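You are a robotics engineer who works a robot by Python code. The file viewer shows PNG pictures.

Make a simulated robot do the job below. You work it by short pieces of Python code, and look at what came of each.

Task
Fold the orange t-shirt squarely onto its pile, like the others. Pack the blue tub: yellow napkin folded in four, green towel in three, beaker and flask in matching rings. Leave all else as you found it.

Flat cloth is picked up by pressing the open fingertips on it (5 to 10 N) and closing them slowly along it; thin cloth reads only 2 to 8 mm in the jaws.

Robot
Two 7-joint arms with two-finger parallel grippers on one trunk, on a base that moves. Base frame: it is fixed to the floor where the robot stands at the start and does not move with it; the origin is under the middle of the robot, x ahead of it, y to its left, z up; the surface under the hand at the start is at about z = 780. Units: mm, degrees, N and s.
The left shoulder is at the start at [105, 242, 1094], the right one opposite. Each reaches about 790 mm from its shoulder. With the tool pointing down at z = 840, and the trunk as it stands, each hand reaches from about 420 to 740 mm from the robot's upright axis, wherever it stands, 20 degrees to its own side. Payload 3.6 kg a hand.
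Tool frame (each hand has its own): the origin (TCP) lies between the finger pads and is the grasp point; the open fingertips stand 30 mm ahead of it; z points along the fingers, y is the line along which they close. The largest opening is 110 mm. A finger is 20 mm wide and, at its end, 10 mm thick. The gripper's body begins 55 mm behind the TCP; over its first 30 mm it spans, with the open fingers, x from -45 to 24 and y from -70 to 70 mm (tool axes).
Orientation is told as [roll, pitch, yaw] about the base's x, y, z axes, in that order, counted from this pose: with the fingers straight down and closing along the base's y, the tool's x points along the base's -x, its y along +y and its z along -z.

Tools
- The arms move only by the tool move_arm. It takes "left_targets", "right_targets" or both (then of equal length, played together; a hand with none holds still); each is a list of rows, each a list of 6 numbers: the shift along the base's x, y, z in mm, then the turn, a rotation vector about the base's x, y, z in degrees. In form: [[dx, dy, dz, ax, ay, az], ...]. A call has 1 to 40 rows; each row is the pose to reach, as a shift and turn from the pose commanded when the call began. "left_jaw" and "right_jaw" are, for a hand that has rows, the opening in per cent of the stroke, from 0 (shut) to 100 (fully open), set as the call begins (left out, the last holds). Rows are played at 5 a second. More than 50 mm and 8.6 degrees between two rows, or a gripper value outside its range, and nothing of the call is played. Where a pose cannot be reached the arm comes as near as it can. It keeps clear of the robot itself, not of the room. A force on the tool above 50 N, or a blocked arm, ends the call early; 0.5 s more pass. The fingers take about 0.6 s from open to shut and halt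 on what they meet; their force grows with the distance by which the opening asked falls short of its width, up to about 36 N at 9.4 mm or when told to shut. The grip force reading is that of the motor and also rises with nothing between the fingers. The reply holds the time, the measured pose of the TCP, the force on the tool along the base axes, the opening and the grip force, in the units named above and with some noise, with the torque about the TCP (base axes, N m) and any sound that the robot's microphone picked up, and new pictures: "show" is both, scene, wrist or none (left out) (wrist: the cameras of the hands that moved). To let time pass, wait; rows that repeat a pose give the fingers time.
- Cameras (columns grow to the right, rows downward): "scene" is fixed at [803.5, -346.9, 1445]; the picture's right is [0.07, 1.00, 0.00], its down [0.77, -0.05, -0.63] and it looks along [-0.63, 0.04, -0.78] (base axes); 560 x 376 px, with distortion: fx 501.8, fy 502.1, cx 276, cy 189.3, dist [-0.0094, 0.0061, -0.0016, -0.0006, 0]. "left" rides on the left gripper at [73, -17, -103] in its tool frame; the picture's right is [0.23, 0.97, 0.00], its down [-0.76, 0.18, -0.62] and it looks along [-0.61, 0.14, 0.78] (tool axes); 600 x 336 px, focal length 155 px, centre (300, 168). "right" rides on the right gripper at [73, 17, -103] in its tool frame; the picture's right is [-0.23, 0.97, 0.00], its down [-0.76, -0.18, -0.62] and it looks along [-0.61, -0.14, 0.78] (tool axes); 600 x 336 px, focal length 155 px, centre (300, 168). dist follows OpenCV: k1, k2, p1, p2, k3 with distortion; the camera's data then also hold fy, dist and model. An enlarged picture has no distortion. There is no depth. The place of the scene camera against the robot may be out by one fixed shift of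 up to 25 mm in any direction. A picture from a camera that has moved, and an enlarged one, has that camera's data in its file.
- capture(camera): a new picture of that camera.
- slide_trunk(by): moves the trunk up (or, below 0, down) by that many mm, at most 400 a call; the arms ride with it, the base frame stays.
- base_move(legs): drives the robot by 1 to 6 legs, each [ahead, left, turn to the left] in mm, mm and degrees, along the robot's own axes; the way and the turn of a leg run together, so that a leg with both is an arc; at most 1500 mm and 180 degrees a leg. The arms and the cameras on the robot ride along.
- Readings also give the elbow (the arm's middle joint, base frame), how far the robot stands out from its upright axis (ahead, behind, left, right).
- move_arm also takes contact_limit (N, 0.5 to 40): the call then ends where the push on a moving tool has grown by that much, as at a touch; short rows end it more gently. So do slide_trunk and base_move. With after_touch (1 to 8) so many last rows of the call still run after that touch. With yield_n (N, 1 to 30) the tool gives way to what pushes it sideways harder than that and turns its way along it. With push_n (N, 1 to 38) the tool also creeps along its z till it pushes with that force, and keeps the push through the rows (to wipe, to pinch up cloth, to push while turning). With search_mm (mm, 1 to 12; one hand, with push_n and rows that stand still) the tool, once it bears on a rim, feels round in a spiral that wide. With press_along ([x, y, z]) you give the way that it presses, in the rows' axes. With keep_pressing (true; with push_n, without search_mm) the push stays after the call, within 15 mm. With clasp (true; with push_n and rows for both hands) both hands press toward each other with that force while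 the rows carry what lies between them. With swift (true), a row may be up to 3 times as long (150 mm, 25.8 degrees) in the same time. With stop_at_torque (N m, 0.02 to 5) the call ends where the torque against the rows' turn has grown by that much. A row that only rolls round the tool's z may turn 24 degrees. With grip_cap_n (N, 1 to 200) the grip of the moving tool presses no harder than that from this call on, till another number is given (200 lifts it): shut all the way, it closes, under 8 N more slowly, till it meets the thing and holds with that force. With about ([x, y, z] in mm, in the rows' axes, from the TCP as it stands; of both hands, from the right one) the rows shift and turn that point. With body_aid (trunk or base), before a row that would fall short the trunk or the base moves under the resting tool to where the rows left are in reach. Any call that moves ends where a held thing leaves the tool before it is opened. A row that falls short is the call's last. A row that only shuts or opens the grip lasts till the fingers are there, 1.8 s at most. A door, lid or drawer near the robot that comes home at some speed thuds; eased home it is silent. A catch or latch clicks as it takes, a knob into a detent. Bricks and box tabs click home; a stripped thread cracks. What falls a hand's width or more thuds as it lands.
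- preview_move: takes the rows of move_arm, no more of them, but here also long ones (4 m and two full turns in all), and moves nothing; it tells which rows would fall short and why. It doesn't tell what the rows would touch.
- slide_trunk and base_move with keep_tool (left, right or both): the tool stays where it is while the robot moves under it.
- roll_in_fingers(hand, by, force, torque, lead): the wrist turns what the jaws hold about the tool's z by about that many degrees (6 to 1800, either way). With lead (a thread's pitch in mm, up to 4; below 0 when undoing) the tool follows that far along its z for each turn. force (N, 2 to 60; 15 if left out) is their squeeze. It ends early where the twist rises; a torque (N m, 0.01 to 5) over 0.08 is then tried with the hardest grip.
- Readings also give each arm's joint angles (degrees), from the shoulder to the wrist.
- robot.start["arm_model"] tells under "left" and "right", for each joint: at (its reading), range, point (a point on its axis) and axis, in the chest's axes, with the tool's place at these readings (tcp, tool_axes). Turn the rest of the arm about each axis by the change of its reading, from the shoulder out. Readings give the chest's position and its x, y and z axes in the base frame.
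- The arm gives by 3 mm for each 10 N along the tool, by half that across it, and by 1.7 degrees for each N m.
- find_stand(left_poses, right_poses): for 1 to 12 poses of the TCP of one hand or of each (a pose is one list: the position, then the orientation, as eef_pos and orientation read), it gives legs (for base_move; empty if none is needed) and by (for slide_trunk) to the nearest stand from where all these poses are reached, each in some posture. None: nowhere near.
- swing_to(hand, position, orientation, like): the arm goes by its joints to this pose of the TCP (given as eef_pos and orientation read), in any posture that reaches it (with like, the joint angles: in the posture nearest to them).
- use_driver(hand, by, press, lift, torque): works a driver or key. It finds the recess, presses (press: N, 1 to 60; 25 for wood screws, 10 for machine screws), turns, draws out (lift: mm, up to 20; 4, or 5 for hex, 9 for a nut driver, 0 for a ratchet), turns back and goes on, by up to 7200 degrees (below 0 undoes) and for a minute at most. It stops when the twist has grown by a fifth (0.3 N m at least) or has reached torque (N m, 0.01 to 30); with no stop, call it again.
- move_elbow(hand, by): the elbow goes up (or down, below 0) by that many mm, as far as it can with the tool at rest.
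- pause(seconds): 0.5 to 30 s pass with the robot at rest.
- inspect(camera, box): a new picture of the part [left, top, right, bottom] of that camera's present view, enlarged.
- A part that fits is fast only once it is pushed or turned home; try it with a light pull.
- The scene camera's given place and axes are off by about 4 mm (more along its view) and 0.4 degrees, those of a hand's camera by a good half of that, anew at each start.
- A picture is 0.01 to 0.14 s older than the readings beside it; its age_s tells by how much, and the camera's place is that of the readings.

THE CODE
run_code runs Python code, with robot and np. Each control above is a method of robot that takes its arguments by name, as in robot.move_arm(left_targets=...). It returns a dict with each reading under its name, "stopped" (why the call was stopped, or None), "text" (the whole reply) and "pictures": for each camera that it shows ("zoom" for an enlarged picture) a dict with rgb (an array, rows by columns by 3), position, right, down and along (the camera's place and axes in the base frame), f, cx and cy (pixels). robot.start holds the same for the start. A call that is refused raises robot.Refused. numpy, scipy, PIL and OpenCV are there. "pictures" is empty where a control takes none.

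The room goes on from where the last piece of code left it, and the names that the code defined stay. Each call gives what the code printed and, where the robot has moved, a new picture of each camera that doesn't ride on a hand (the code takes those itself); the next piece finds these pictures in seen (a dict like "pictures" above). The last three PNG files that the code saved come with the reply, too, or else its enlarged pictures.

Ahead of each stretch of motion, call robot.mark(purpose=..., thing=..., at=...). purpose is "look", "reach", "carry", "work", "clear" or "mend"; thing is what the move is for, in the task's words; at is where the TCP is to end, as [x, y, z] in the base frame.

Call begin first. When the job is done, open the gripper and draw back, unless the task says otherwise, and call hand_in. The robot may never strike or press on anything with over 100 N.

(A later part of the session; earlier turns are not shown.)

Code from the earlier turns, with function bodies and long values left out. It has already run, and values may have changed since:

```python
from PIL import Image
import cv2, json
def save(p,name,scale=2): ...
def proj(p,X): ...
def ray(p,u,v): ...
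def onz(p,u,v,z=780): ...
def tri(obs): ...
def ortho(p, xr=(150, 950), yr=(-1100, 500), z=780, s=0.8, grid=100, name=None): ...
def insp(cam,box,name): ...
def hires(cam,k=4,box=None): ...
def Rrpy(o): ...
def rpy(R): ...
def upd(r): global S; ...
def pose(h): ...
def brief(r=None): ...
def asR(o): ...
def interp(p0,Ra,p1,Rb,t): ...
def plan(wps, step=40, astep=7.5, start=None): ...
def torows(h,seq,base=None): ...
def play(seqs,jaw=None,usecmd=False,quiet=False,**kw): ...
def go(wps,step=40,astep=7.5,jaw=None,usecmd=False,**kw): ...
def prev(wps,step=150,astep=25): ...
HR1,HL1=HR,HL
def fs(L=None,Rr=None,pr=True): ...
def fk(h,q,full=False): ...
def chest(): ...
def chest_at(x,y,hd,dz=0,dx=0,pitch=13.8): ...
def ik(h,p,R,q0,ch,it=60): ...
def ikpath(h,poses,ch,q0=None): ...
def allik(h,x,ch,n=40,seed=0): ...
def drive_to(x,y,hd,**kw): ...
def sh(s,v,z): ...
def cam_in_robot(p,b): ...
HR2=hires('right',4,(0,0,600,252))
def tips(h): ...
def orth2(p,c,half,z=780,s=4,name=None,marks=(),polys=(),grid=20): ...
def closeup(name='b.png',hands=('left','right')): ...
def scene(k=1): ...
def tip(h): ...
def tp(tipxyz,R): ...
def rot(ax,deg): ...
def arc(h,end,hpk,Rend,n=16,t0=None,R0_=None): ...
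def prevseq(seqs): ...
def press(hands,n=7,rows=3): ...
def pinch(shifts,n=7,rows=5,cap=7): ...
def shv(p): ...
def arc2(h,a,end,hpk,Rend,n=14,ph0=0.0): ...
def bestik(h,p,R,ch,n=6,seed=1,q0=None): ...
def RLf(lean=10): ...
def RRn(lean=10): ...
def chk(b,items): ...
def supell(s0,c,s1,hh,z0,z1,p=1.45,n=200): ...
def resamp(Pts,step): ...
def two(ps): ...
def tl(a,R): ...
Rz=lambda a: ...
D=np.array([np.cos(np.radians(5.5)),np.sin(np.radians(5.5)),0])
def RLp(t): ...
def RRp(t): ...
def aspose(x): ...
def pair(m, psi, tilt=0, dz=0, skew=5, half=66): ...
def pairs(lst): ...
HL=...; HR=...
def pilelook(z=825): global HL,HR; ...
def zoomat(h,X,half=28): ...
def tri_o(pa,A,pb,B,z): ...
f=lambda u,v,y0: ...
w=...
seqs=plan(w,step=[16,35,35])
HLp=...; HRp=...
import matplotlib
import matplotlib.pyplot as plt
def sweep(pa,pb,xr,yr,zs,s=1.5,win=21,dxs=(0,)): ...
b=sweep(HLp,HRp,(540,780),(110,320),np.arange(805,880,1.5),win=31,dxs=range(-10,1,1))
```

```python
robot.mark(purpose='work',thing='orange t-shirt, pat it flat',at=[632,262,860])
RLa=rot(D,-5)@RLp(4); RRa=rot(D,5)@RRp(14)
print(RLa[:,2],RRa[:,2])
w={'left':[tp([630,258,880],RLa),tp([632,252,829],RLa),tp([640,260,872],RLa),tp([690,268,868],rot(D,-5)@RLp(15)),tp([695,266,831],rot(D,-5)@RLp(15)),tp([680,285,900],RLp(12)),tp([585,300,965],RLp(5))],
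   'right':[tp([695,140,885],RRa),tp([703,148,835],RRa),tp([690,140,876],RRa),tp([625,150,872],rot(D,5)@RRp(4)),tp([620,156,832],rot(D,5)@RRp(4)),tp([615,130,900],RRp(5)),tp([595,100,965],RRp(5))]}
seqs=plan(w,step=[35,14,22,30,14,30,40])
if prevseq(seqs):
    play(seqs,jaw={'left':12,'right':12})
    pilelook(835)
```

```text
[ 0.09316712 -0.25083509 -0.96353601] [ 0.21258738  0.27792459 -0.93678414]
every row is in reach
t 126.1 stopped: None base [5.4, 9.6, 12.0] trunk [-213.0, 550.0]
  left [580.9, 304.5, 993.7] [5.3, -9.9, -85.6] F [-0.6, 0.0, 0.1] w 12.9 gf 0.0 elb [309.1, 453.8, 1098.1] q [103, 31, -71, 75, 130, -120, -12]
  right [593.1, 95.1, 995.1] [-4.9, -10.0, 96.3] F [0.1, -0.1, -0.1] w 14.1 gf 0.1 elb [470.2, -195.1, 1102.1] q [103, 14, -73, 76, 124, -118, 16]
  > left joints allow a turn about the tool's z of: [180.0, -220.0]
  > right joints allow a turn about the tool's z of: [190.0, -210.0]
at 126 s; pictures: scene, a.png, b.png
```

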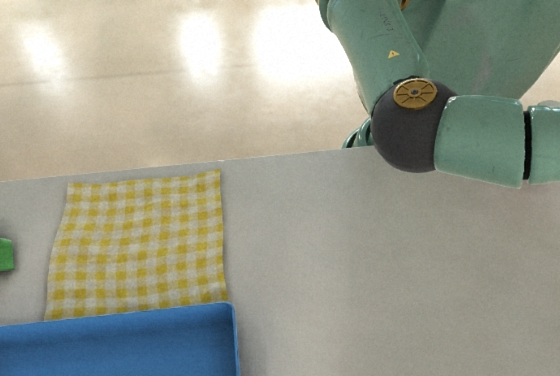

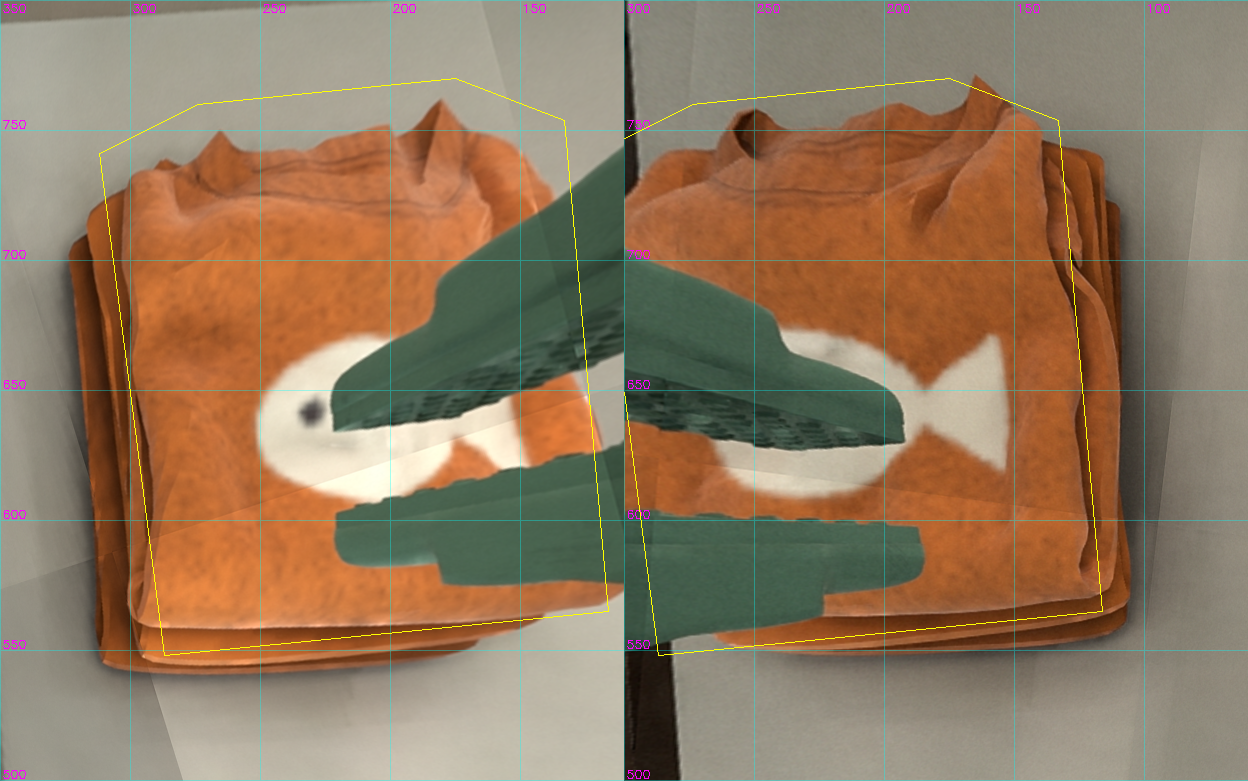

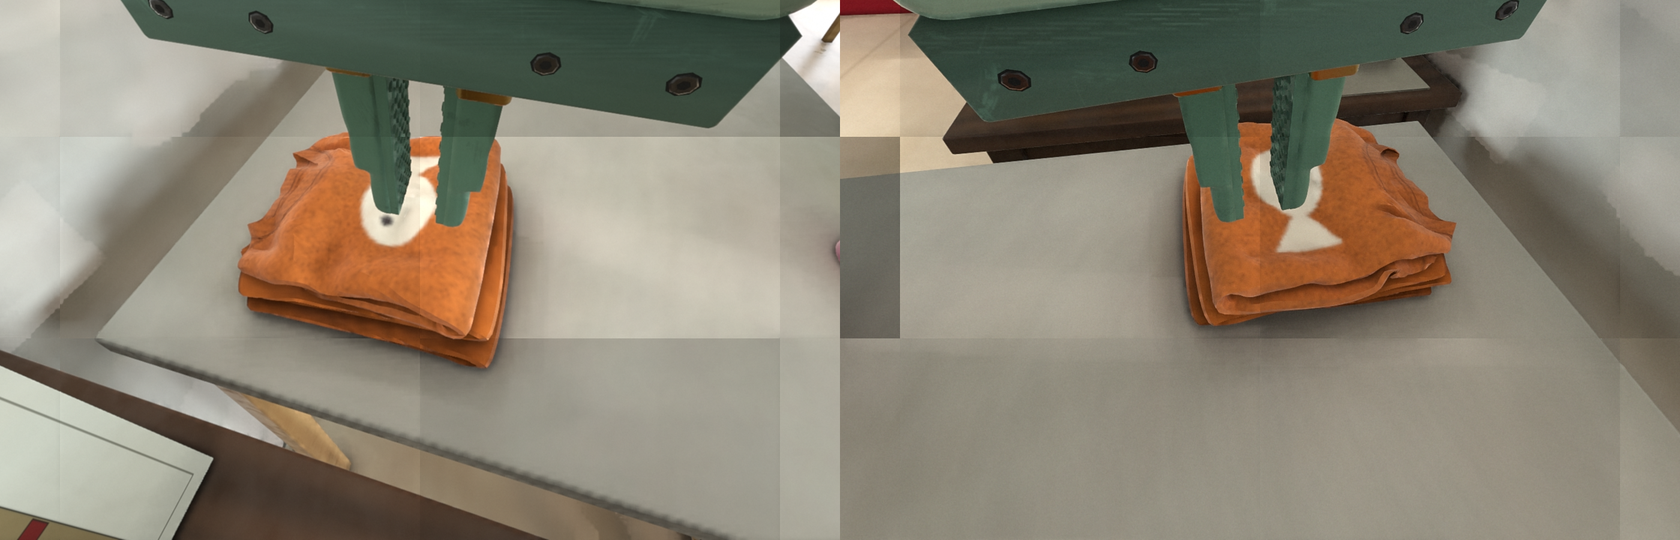

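```python
fo=lambda u,v,x0,y0,s:(x0-v/s,y0-u/s)
print('rim near-left',tri_o(HR1,fo(441,508,900,-50,1.4),HR2,fo(215,542,900,-200,1.5),780))
print('rim near-right',tri_o(HR1,fo(1104,469,900,-50,1.4),HR2,fo(930,500,900,-200,1.5),780))
print('red ring top',tri_o(HR1,fo(994,400,900,-50,1.4),HR2,fo(825,428,900,-200,1.5),780))
print('pink ring top',tri_o(HR1,fo(982,236,900,-50,1.4),HR2,fo(814,251,900,-200,1.5),780))
ps=scene(2)
orth2(ps,(370,-560),(170,200),z=782,s=2.6,name='a.png',grid=50)
for b in [(-60,-540,-10),(-60,-520,-20),(-80,-540,-15),(-40,-540,-20),(-60,-560,0)]:
    chk(b,[('left',tp([498,-648,785],Rrpy([0,0,4]))),('right',tp([262,-660,785],Rrpy([0,0,4]))),('left',tp([480,-390,790],Rrpy([0,0,4]))),('right',tp([245,-400,790],Rrpy([0,0,4])))])
```

```text
rim near-left (array([ 517.67321901, -398.15408895,  838.7714012 ]), [array([-0.1, -0. ]), array([-0.3,  0.3])])
rim near-right (array([ 544.62694434, -810.67360667,  831.73271487]), [array([0. , 0.1]), array([-0.1, -0.1])])
red ring top (array([ 599.22300051, -749.56424799,  809.16199122]), [array([-0. , -0.2]), array([-0.1,  0.3])])
pink ring top (array([ 711.27760134, -742.70926012,  806.03803597]), [array([0. , 0.2]), array([-0.1, -0.2])])
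(-60, -540, -10) 
    left [498.0, -648.0, 815.0] err 0 0 q [99, 4, -100, 67, 117, -94, 106] el [392, -385, 1061]
    right [262.0, -660.0, 815.0] err 0 0 q [98, 23, -104, 130, 105, -98, 124] el [277, -945, 1056]
    left [480.0, -390.0, 820.0] err 0 0 q [97, 51, -96, 106, 111, -96, 100] el [340, -142, 1063]
    right [245.0, -400.0, 820.0] err 30 4 q [73, -21, -86, 89, 105, -129, 141] el [264, -704, 951]
(-60, -520, -20) 
    left [498.0, -648.0, 815.0] err 0 0 q [99, 18, -100, 79, 116, -93, 114] el [431, -373, 1066]
    right [262.0, -660.0, 815.0] err 0 0 q [97, 15, -102, 122, 107, -98, 114] el [224, -943, 1053]
    left [480.0, -390.0, 820.0] err 0 0 q [95, 65, -95, 115, 110, -95, 104] el [361, -132, 1067]
    right [245.0, -400.0, 820.0] err 71 7 q [83, -21, -92, 89, 103, -114, 128] el [250, -745, 992]
(-80, -540, -15) 
    left [498.0, -648.0, 815.0] err 0 0 q [99, 11, -99, 70, 117, -94, 106] el [393, -384, 1061]
    right [262.0, -660.0, 815.0] err 0 0 q [98, 17, -102, 121, 107, -97, 116] el [237, -944, 1055]
    left [480.0, -390.0, 820.0] err 0 0 q [95, 57, -95, 106, 111, -96, 98] el [332, -147, 1064]
    right [245.0, -400.0, 820.0] err 58 2 q [55, -21, -78, 97, 113, -162, 153] el [179, -719, 888]
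(-40, -540, -20) 
    left [498.0, -648.0, 815.0] err 0 0 q [100, 22, -101, 88, 114, -93, 118] el [454, -369, 1069]
    right [262.0, -660.0, 815.0] err 0 0 q [98, 12, -104, 124, 107, -97, 120] el [254, -945, 1056]
    left [480.0, -390.0, 820.0] err 0 0 q [94, 70, -95, 120, 108, -95, 104] el [363, -132, 1068]
    right [245.0, -400.0, 820.0] err 69 6 q [46, -21, -80, 100, 106, -162, 151] el [167, -728, 859]
(-60, -560, 0) 
    left [498.0, -648.0, 815.0] err 0 0 q [97, -11, -99, 52, 118, -96, 97] el [345, -407, 1055]
    right [262.0, -660.0, 815.0] err 0 0 q [98, 30, -106, 137, 102, -98, 135] el [328, -937, 1057]
    left [480.0, -390.0, 820.0] err 0 0 q [97, 36, -96, 95, 113, -97, 93] el [313, -159, 1061]
    right [245.0, -400.0, 820.0] err 0 0 q [103, -21, -105, 92, 115, -90, 136] el [328, -668, 1082]
at 126 s; pictures: a.png
```

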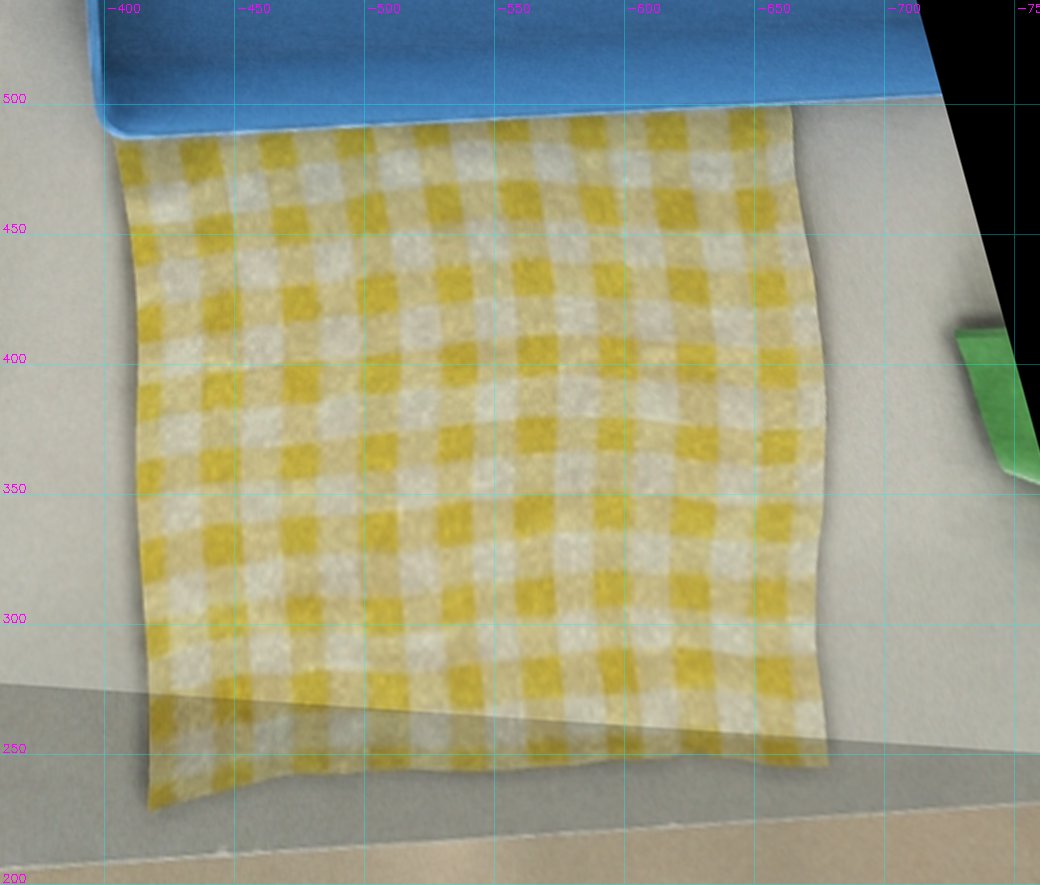

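```python
robot.mark(purpose='reach',thing='yellow napkin, right-hand corners',at=[494,-648,812])
drive_to(-72,-555,0)
R4=Rrpy([0,0,3])
w={'left':[([530,-500,950],[0,0,-35]),([494,-648,880],R4),([494,-648,848],R4)],
   'right':[([370,-680,950],[0,0,45]),([272,-661,880],R4),([272,-661,850],R4)]}
seqs=plan(w,step=[45,45,18],astep=8)
if prevseq(seqs):
    play(seqs,jaw={'left':24,'right':24})
    HL=hires('left',4,(0,0,600,252)); HR=hires('right',4,(0,0,600,252))
    a=orth2(HL,(490,-650),70,z=782,polys=tips('left')); b=orth2(HR,(290,-660),70,z=785,polys=tips('right'))
    Image.fromarray(np.hstack([a,b])).save('a.png')
    Image.fromarray(HL['rgb'][::-1,::-1]).resize((1600,896),Image.LANCZOS).save('b.png')
```

```text
t 130.0 stopped: None base [-75.4, -567.1, -0.1] trunk [-212.0, 551.0]
  left [549.5, -394.5, 994.7] [5.2, -10.0, -97.4] F [-0.4, 0.2, 0.3] w 12.9 gf 0.1 elb [314.2, -193.0, 1099.2] q [103, 30, -71, 74, 130, -120, -12]
  right [518.2, -601.6, 994.7] [-4.8, -10.0, 84.6] F [-0.1, -0.5, -0.5] w 14.1 gf 0.0 elb [339.1, -860.0, 1102.0] q [103, 14, -73, 76, 124, -118, 16]
every row is in reach
t 133.6 stopped: None base [-75.4, -567.1, -0.1] trunk [-212.0, 551.0]
  left [493.0, -647.7, 848.1] [0.0, -0.1, 2.9] F [-0.4, 0.0, 0.0] w 26.0 gf 0.2 elb [332.9, -411.0, 1085.0] q [103, -10, -102, 52, 126, -96, 94]
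  right [271.8, -660.7, 850.4] [-0.2, 0.1, 2.8] F [0.2, -0.4, -0.5] w 26.0 gf 0.0 elb [314.9, -938.9, 1106.2] q [108, 29, -106, 134, 111, -93, 130]
  > left joints allow a turn about the tool's z of: [270.0, -90.0]
  > right joints allow a turn about the tool's z of: [50.0, -330.0]
at 134 s; pictures: scene, a.png, b.png
```

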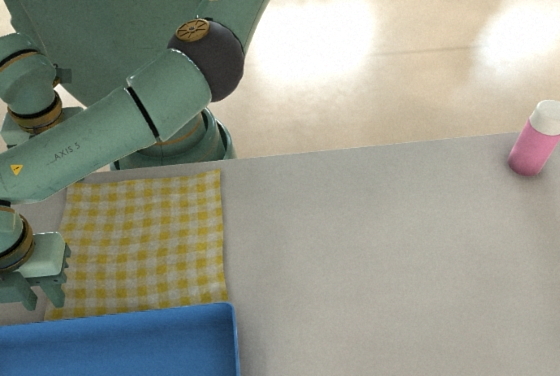

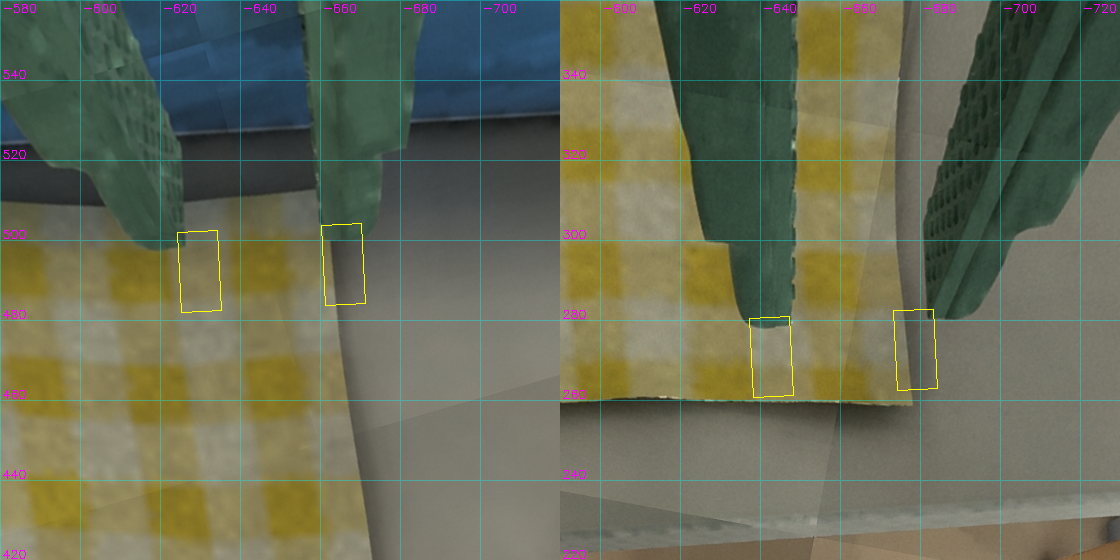

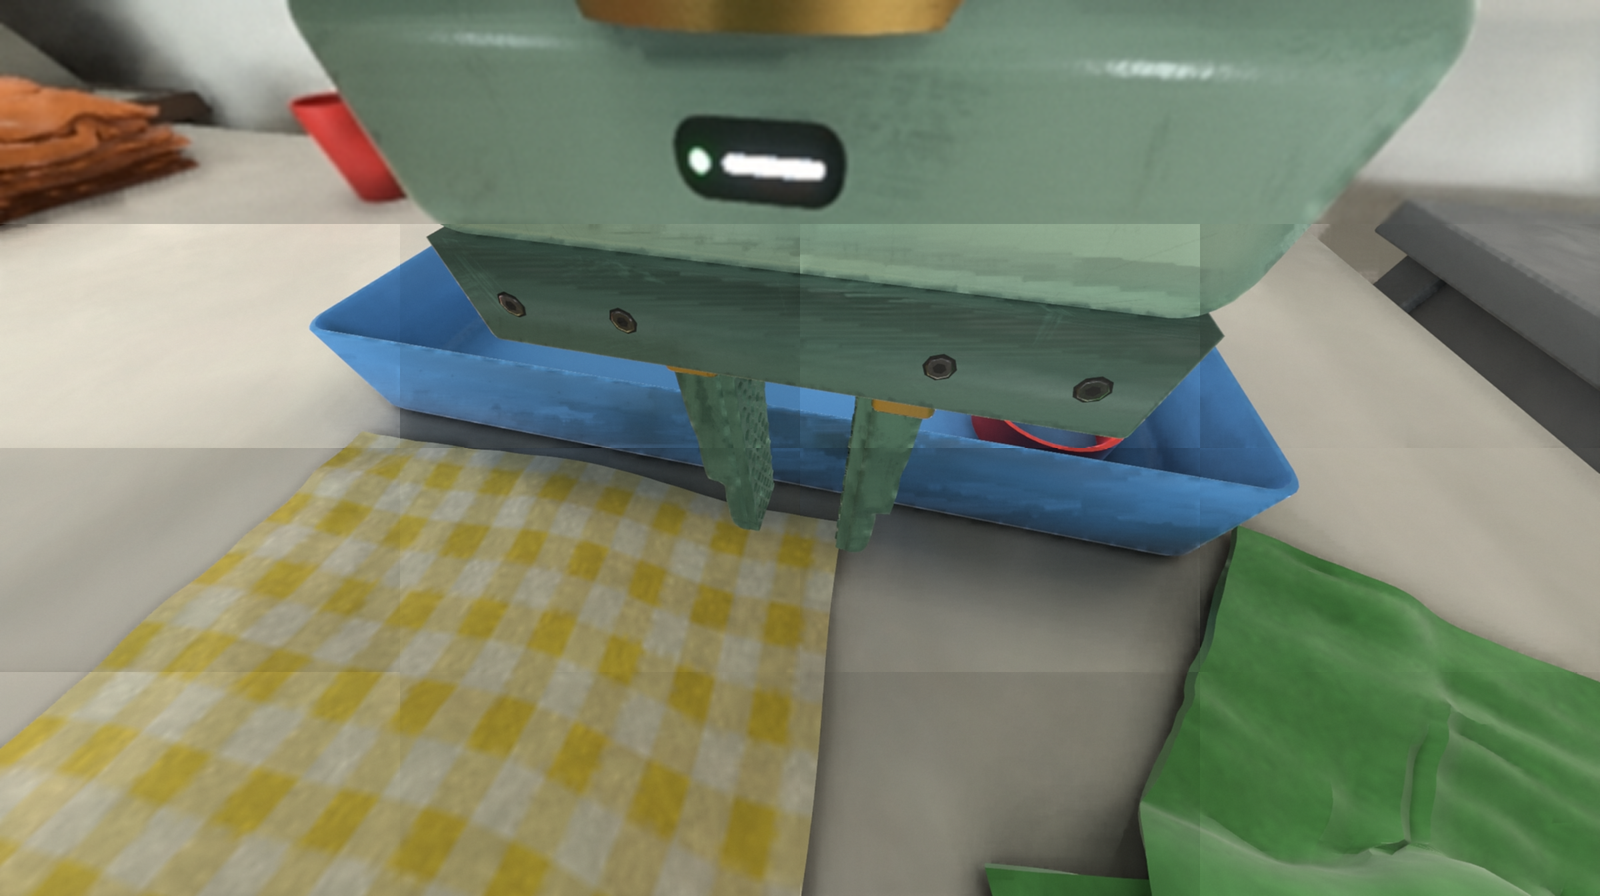

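```python
go({'left':[([493,-643,816],R4)],'right':[([275,-657,819],R4)]},step=16,quiet=True,grip_cap_n=7)
brief(press(['left','right'],7))
pinch({'left':[0,0],'right':[0,0]},n=7,rows=3)
closeup()
orth2(scene(2),(370,-560),(170,200),z=782,s=2.0,name='a.png',grid=50)
```

```text
t 135.8 stopped: None base [-75.4, -567.1, -0.1] trunk [-212.0, 551.0]
  left [493.0, -643.0, 810.8] [0.0, -0.2, 2.9] F [-1.7, 0.3, 7.8] w 26.0 gf 0.0 elb [330.1, -412.1, 1062.1] q [99, -10, -103, 50, 122, -92, 91]
  right [275.2, -657.2, 814.4] [0.1, -0.2, 3.3] F [1.0, -0.8, 5.8] w 26.0 gf 0.2 elb [315.1, -936.0, 1073.0] q [101, 29, -107, 131, 103, -93, 128]
  > left joints allow a turn about the tool's z of: [270.0, -100.0]
  > right joints allow a turn about the tool's z of: [40.0, -310.0]
t 138.2 stopped: None base [-75.4, -567.1, -0.1] trunk [-212.0, 551.0]
  left [492.7, -642.7, 810.8] [0.1, -0.1, 3.1] F [-1.0, 0.9, 6.2] w 8.9 gf 13.8 elb [330.1, -412.1, 1062.1] q [99, -10, -103, 50, 122, -92, 92]
  right [274.9, -656.7, 814.4] [0.0, -0.2, 3.2] F [-0.1, -1.4, 6.3] w 0.0 gf 16.8 elb [316.1, -934.0, 1074.1] q [101, 28, -108, 131, 103, -93, 129]
  > left joints allow a turn about the tool's z of: [270.0, -100.0]
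  > right joints allow a turn about the tool's z of: [40.0, -310.0]
at 138 s; pictures: scene, b.png, a.png
```

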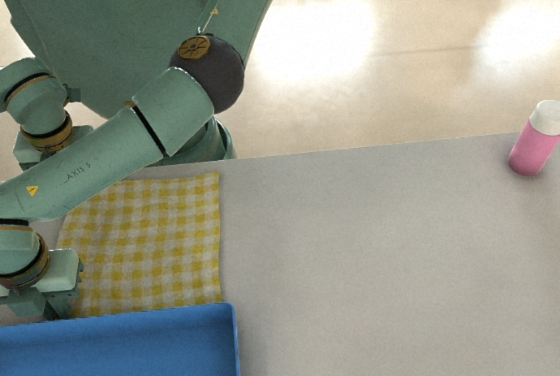

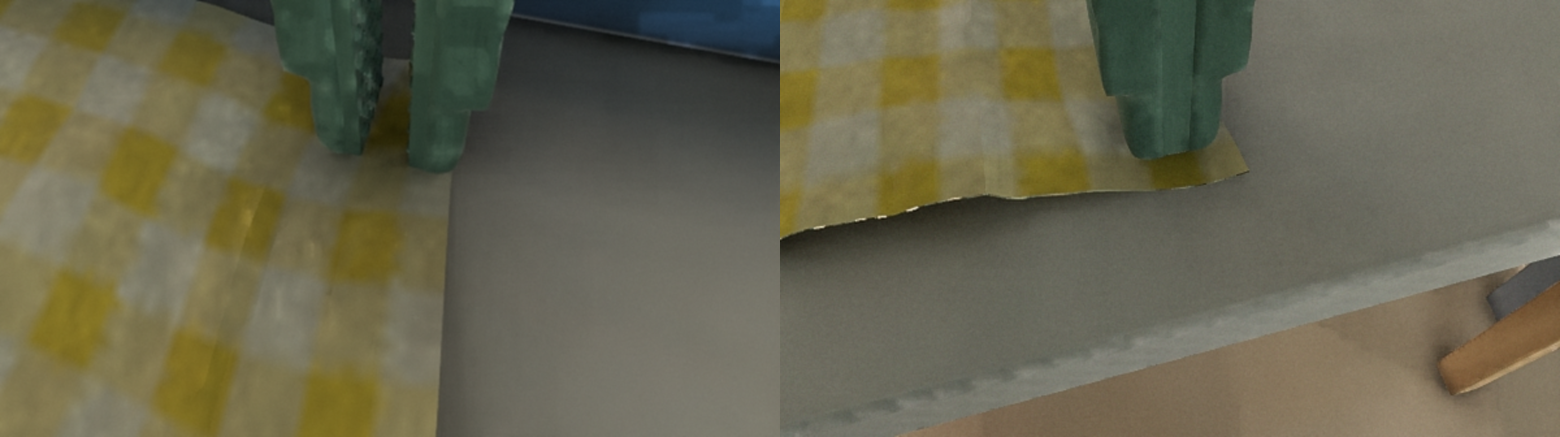

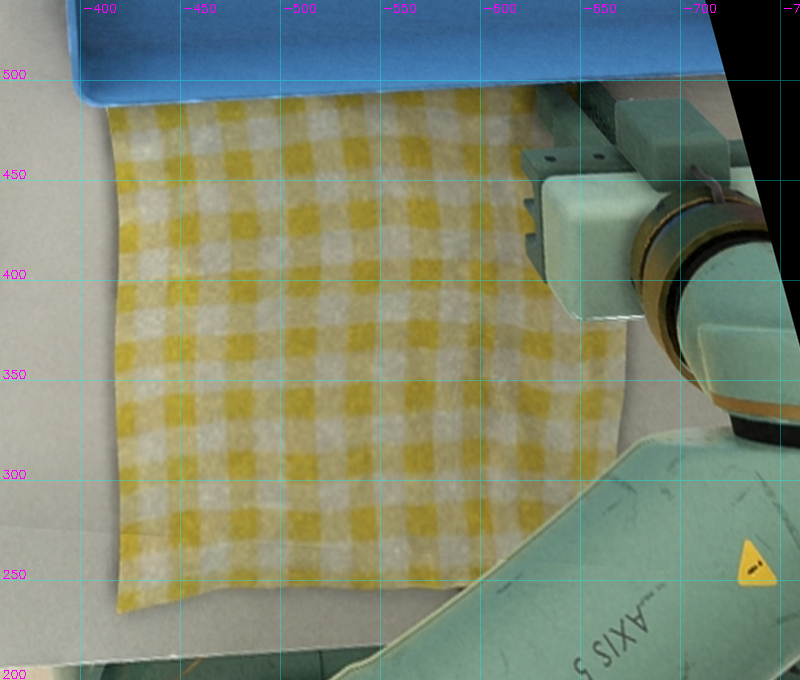

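```python
robot.mark(purpose='mend',thing='yellow napkin, right-hand corners',at=[492,-626,811])
go({'left':[([493,-641,826],R4)],'right':[([275,-655,829],R4)]},step=15,quiet=True,jaw={'left':12,'right':12})
go({'left':[([492,-632,826],R4),([492,-626,822],R4)],'right':[([275,-644,829],R4),([274,-638,825],R4)]},step=5,quiet=True,jaw={'left':50,'right':50})
HL=hires('left',4,(150,0,450,252)); HR=hires('right',4,(150,0,450,252))
a=orth2(HL,(490,-630),60,z=781,polys=tips('left')); b=orth2(HR,(285,-640),60,z=785,polys=tips('right'))
Image.fromarray(np.hstack([a,b])).save('a.png'); brief()
```

```text
t 140.6 stopped: None base [-75.4, -567.1, -0.1] trunk [-212.0, 551.0]
  left [491.5, -626.5, 822.0] [-0.1, -0.2, 3.1] F [-0.4, -0.3, 0.2] w 55.3 gf 0.0 elb [336.9, -388.2, 1071.0] q [100, -6, -103, 57, 122, -93, 94]
  right [274.0, -637.5, 825.3] [0.0, 0.2, 2.7] F [0.4, -0.4, 0.0] w 54.5 gf 0.0 elb [324.0, -914.1, 1083.9] q [103, 24, -106, 129, 107, -92, 131]
at 141 s; pictures: scene, a.png
```

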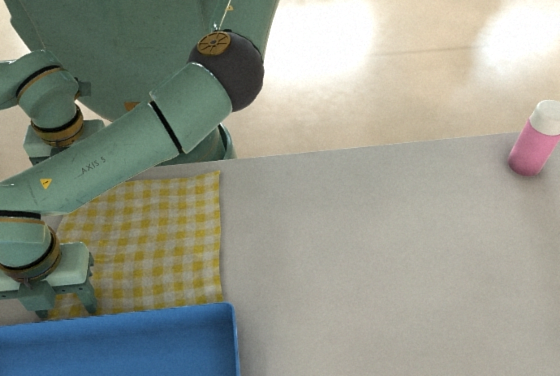

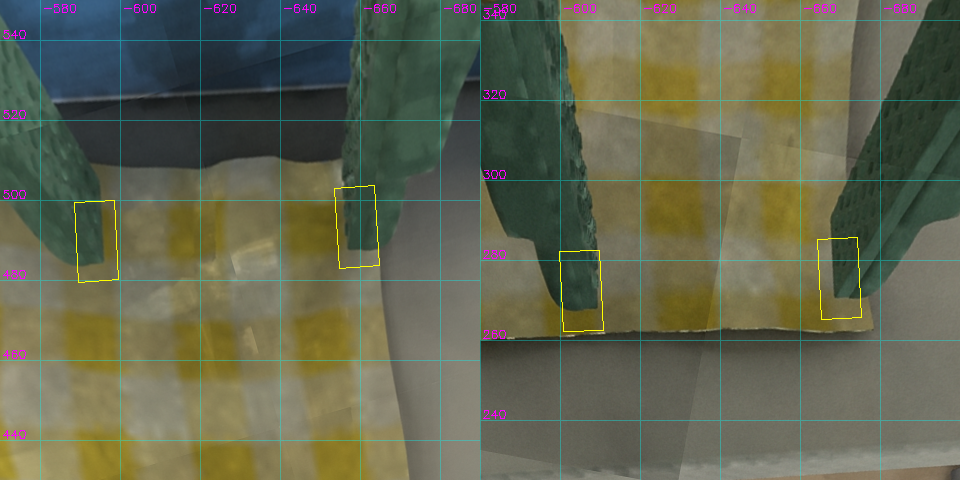

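```python
go({'left':[([491,-626,814],R4)],'right':[([276,-638,817.5],R4)]},step=8,quiet=True,grip_cap_n=7)
brief(press(['left','right'],7))
pinch({'left':[0,0],'right':[0,0]},n=7,rows=3)
closeup()
orth2(scene(2),(370,-560),(170,200),z=782,s=2.0,name='a.png',grid=50)
```

```text
t 142.4 stopped: None base [-75.4, -567.1, -0.1] trunk [-212.0, 551.0]
  left [490.8, -625.6, 810.6] [0.4, -0.2, 2.7] F [-0.6, 0.5, 6.5] w 55.3 gf 0.2 elb [334.9, -390.9, 1064.1] q [99, -6, -103, 56, 120, -92, 93]
  right [275.9, -637.4, 814.3] [-0.1, 0.2, 3.2] F [-1.2, -1.6, 10.0] w 54.5 gf 0.1 elb [324.1, -914.0, 1075.0] q [102, 24, -107, 128, 105, -92, 130]
  > left joints allow a turn about the tool's z of: [270.0, -100.0]
  > right joints allow a turn about the tool's z of: [40.0, -330.0]
t 146.6 stopped: None base [-75.4, -567.1, -0.1] trunk [-212.0, 551.0]
  left [490.8, -626.3, 810.6] [0.2, -0.1, 2.9] F [-1.3, 0.3, 6.1] w 2.5 gf 5.4 elb [335.9, -391.1, 1063.0] q [99, -7, -103, 56, 120, -92, 93]
  right [275.7, -637.4, 814.4] [0.0, 0.2, 3.2] F [0.0, -1.2, 6.7] w 2.5 gf 8.1 elb [324.1, -914.0, 1075.0] q [102, 24, -107, 128, 105, -92, 130]
  > left joints allow a turn about the tool's z of: [270.0, -100.0]
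  > right joints allow a turn about the tool's z of: [40.0, -330.0]
at 147 s; pictures: scene, b.png, a.png
```

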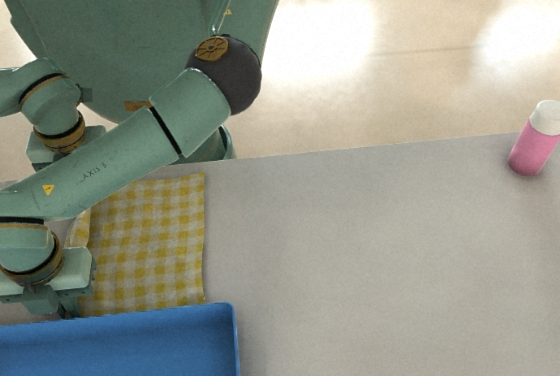

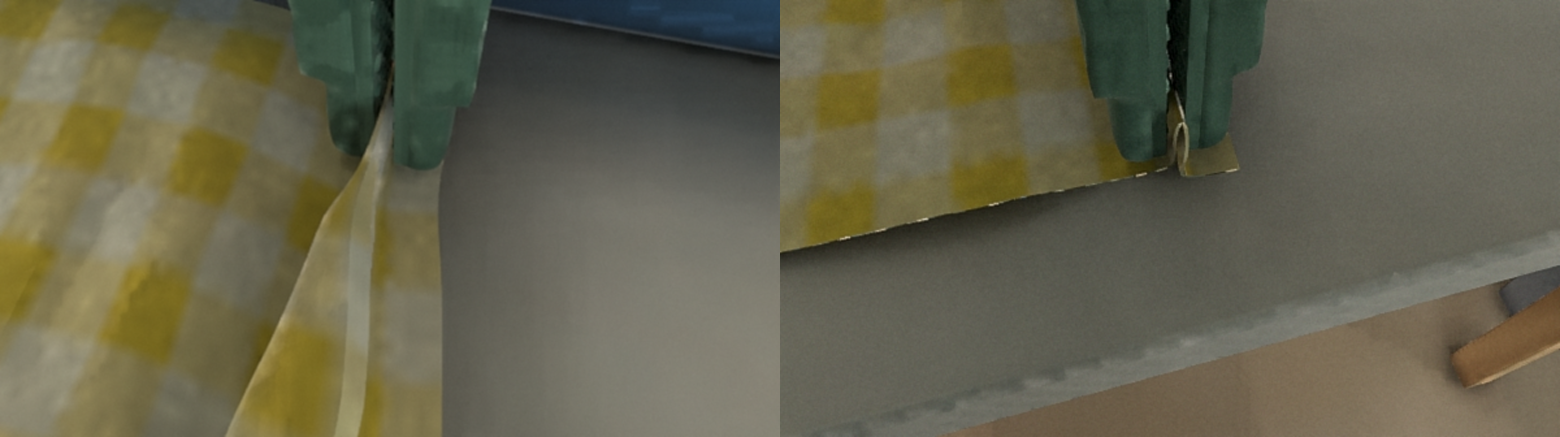

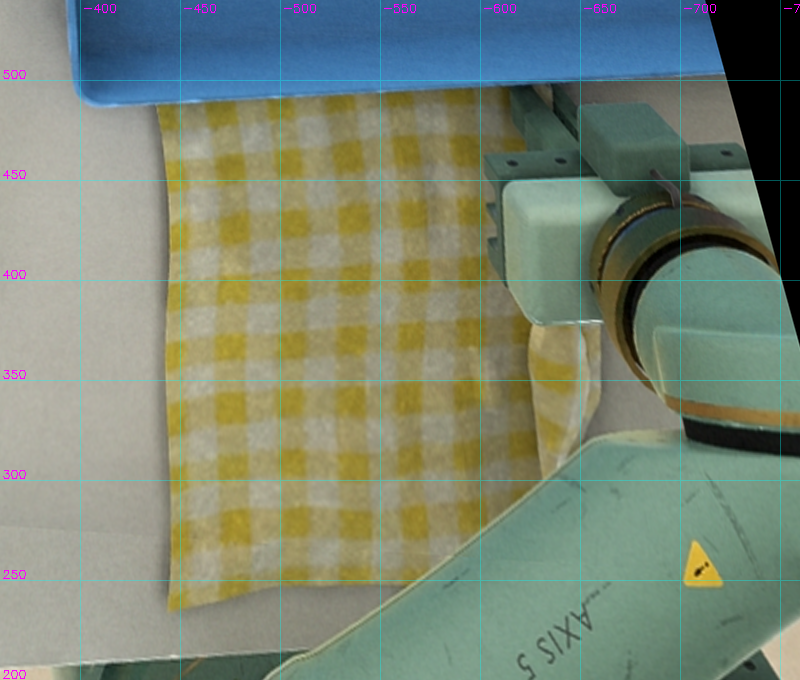

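```python
robot.mark(purpose='work',thing='yellow napkin, first fold',at=[484,-507,822])
seqs={'left':arc('left',[484,-508,791],50,R4,12),'right':arc('right',[268,-517,795],50,R4,12)}
if prevseq(seqs):
    play(seqs,grip_cap_n=15)
    closeup()
    orth2(scene(2),(370,-560),(170,200),z=782,s=2.0,name='a.png',grid=50)
    HL=hires('left',4,(0,0,600,252)); HR=hires('right',4,(0,0,600,252))
    a=orth2(HL,(470,-510),(70,100),z=783,s=3.5); b=orth2(HR,(290,-520),(70,100),z=787,s=3.5)
    Image.fromarray(np.hstack([a,b])).save('c.png')
```

```text
every row is in reach
t 149.6 stopped: None base [-75.4, -567.0, -0.1] trunk [-212.0, 551.0]
  left [484.3, -507.3, 818.7] [0.3, 0.1, 3.0] F [-0.4, 0.2, 3.6] w 2.3 gf 15.0 elb [338.1, -267.1, 1077.1] q [102, 16, -103, 81, 117, -92, 95]
  right [268.7, -517.5, 821.8] [0.4, 0.0, 3.1] F [-0.1, -0.2, 0.4] w 2.3 gf 15.4 elb [342.0, -790.1, 1082.0] q [103, 1, -105, 112, 110, -91, 135]
  > left joints allow a turn about the tool's z of: [280.0, -100.0]
  > right joints allow a turn about the tool's z of: [40.0, -330.0]
at 150 s; pictures: scene, b.png, a.png, c.png
```

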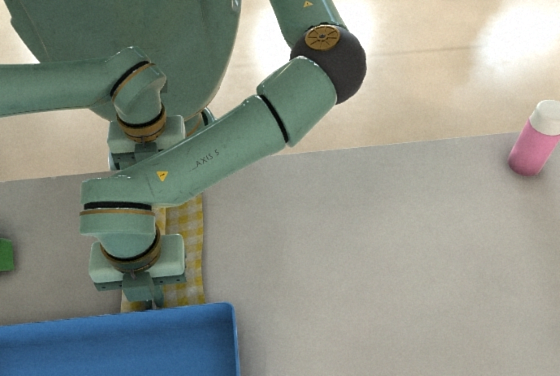

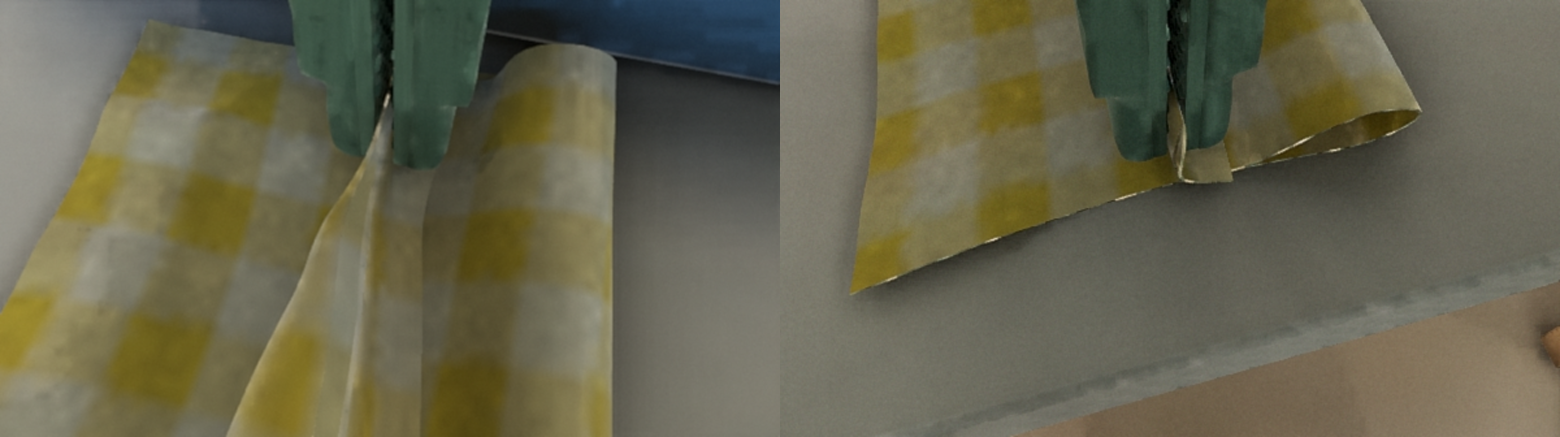

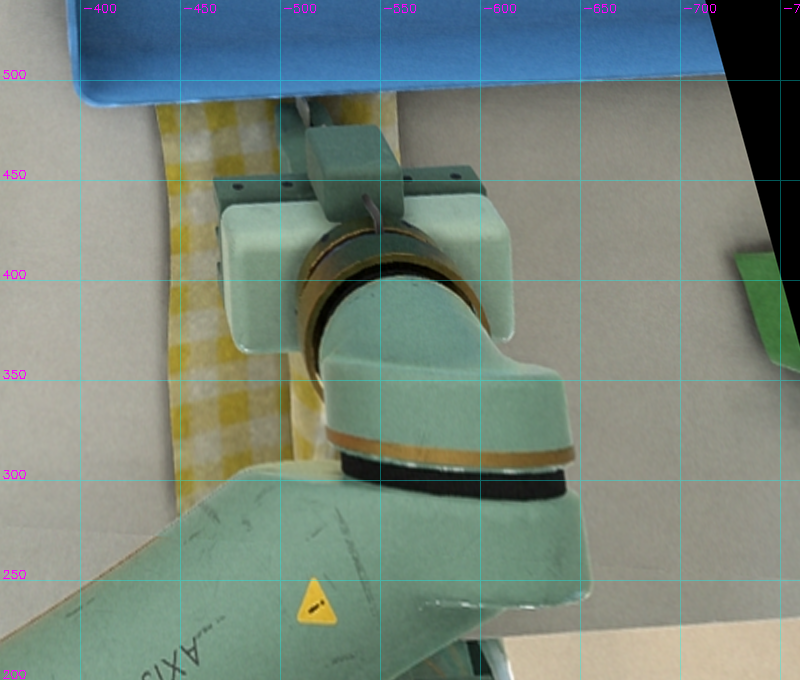

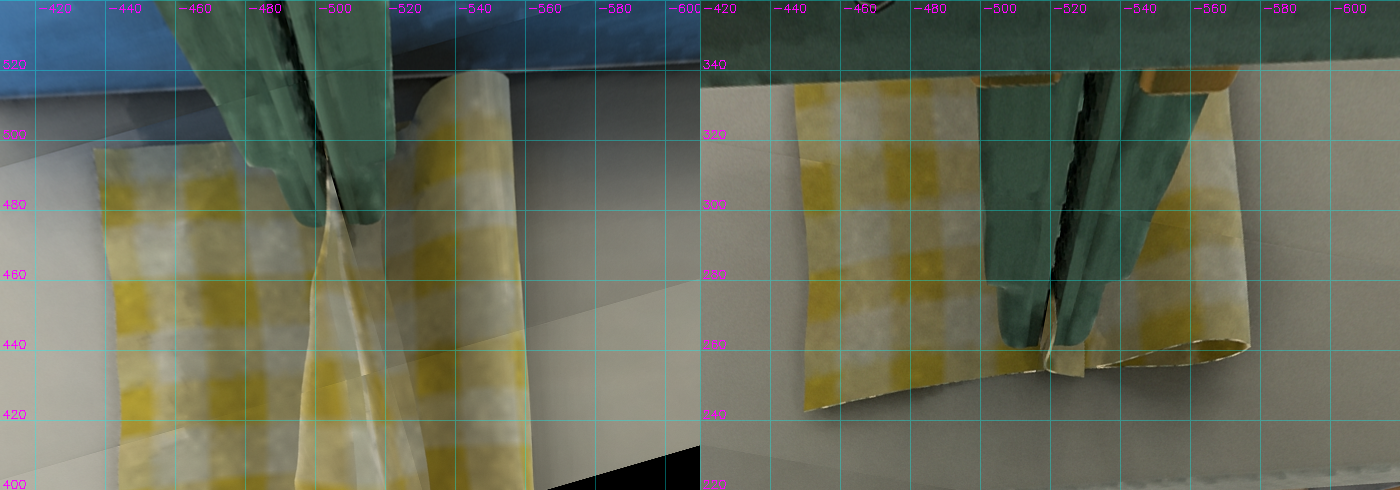

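```python
X3=Rz(3)@np.array([1.,0,0]); Y3=Rz(3)@np.array([0,1.,0])
T=lambda a: rot(X3,a)@R4     # fingers point toward +y
print(T(15)[:,2])
w={'left':[tp([483,-497,794],T(6)),tp([480,-460,793],T(15)),tp([478,-420,791],T(18)),tp([470,-410,850],T(15))],
   'right':[tp([268,-507,798],T(6)),tp([265,-470,797],T(15)),tp([262,-428,795],T(18)),tp([275,-440,854],T(15))]}
seqs=plan(w,step=[5,13,13,25],astep=4)
def naplook(c=(370,-500)):
    global HL,HR
    HL=hires('left',4,(0,0,600,252)); HR=hires('right',4,(0,0,600,252))
    a=orth2(HL,c,(160,110),z=784,s=2.5); b=orth2(HR,c,(160,110),z=787,s=2.5); c_=orth2(scene(2),c,(160,110),z=784,s=2.5)
    Image.fromarray(np.hstack([a,b,c_])).save('a.png')
if prevseq(seqs):
    play(seqs,jaw={'left':18,'right':18})
    naplook(); closeup()
```

```text
[-0.01354554  0.25846434 -0.96592583]
every row is in reach
t 152.6 stopped: None base [-75.4, -567.1, -0.1] trunk [-212.0, 551.0]
  left [470.5, -417.9, 878.0] [14.7, -0.1, 3.0] F [-0.5, -0.3, 0.0] w 20.3 gf 0.1 elb [325.0, -228.0, 1137.0] q [114, 23, -110, 91, 128, -106, 102]
  right [274.7, -448.0, 882.7] [14.9, 0.0, 2.7] F [0.4, -0.3, -0.2] w 20.3 gf 0.0 elb [341.0, -779.0, 1082.9] q [102, 0, -94, 108, 108, -86, 132]
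  > left joints allow a turn about the tool's z of: [300.0, -90.0]
  > right joints allow a turn about the tool's z of: [100.0, -330.0]
at 153 s; pictures: scene, a.png, b.png
```

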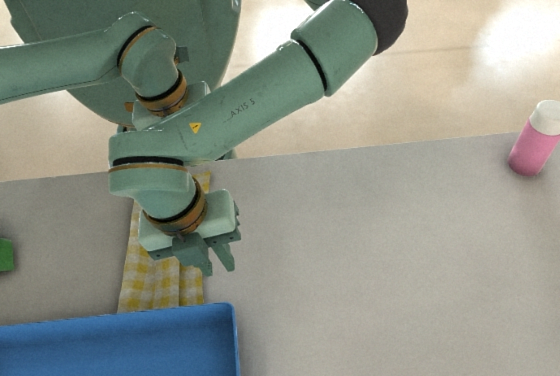

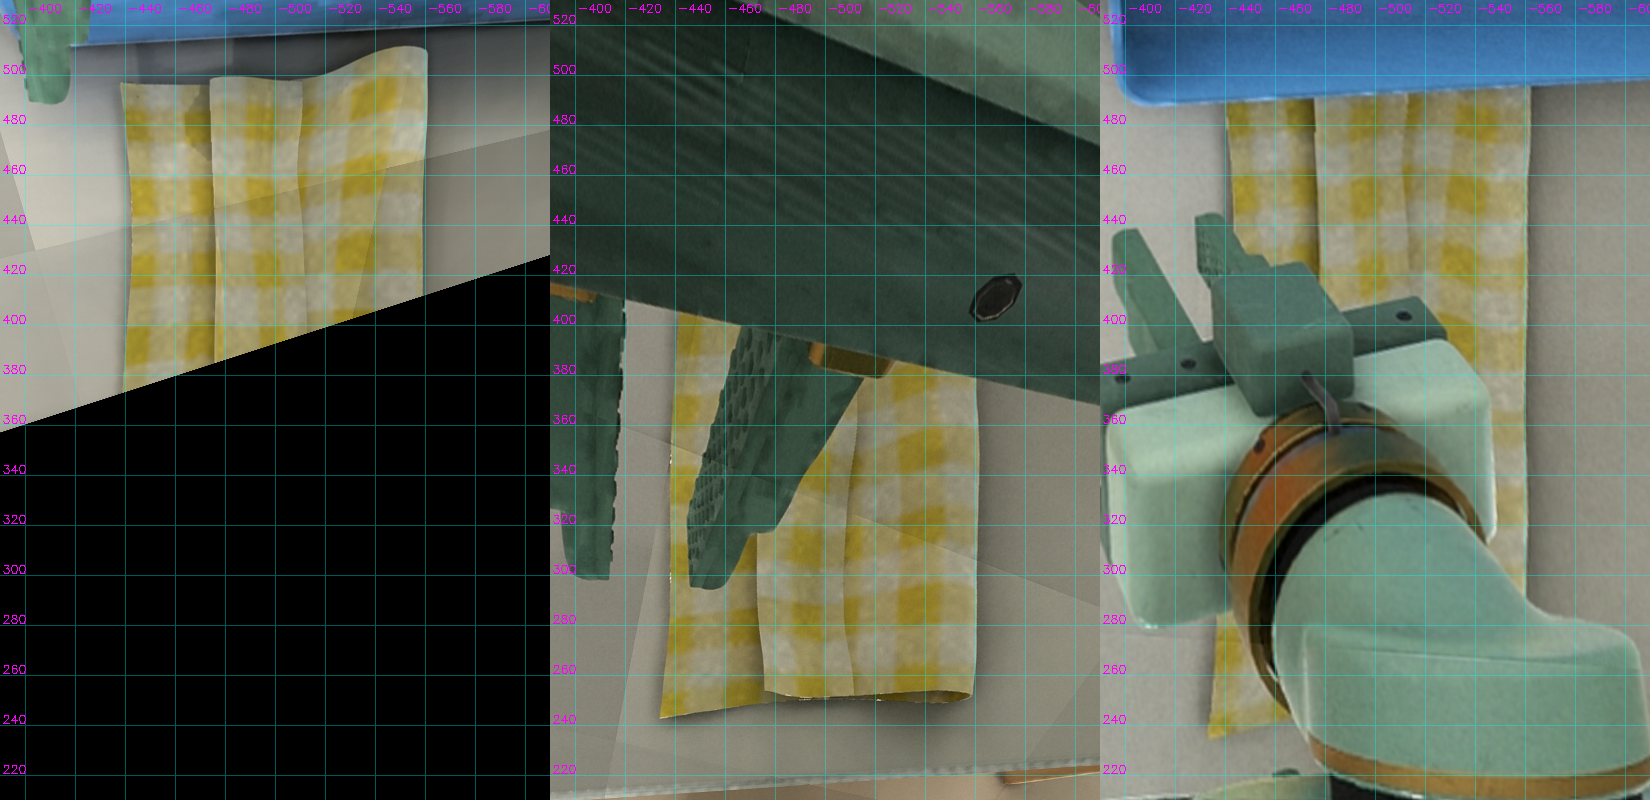

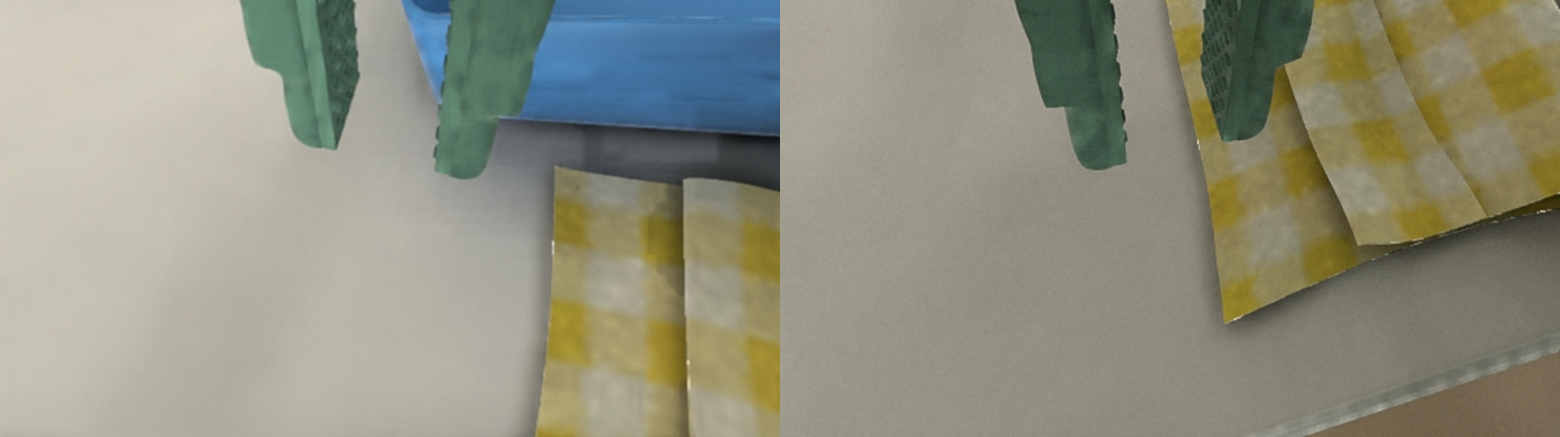

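```python
robot.mark(purpose='mend',thing='yellow napkin, folded-back edge',at=[472,-475,812])
go({'left':[([474,-500,845],R4),([474,-518,826],R4),([474,-518,816],R4)],'right':[([275,-502,849],R4),([275,-518,830],R4),([275,-518,819.5],R4)]},step=[30,20,10],astep=6,jaw={'left':14,'right':14},quiet=True,grip_cap_n=200)
brief(press(['left','right'],4))
closeup('a.png')
for wv in (31,47,63):
    row=[[0,8,0,0,0,0]]
    r=upd(robot.move_arm(left_targets=row,right_targets=row,left_jaw=wv/1.1,right_jaw=wv/1.1,push_n=4))
brief(r); closeup()
```

```text
t 155.5 stopped: None base [-75.4, -567.1, -0.1] trunk [-212.0, 551.0]
  left [474.0, -518.2, 811.7] [-0.1, 0.3, 2.9] F [-0.8, -0.1, 0.3] w 15.4 gf 0.0 elb [339.0, -272.1, 1074.1] q [101, 15, -104, 82, 116, -90, 97]
  right [275.1, -517.5, 816.1] [-0.1, -0.1, 3.1] F [0.4, -0.8, 1.3] w 15.4 gf 0.2 elb [341.9, -789.1, 1079.9] q [102, 1, -106, 110, 110, -91, 134]
  > left joints allow a turn about the tool's z of: [280.0, -100.0]
  > right joints allow a turn about the tool's z of: [40.0, -330.0]
t 158.3 stopped: None base [-75.4, -567.1, -0.1] trunk [-212.0, 551.0]
  left [473.1, -494.0, 811.5] [0.1, -0.2, 2.9] F [-0.3, -0.5, 1.8] w 63.1 gf 0.0 elb [333.9, -250.9, 1075.0] q [101, 19, -104, 85, 115, -90, 96]
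  right [274.7, -493.5, 815.8] [0.0, 0.0, 3.2] F [0.6, -1.1, 3.9] w 62.9 gf 0.0 elb [338.9, -766.1, 1078.1] q [102, -3, -105, 106, 111, -91, 133]
  > left joints allow a turn about the tool's z of: [280.0, -100.0]
  > right joints allow a turn about the tool's z of: [70.0, -330.0]
at 158 s; pictures: scene, a.png, b.png
```

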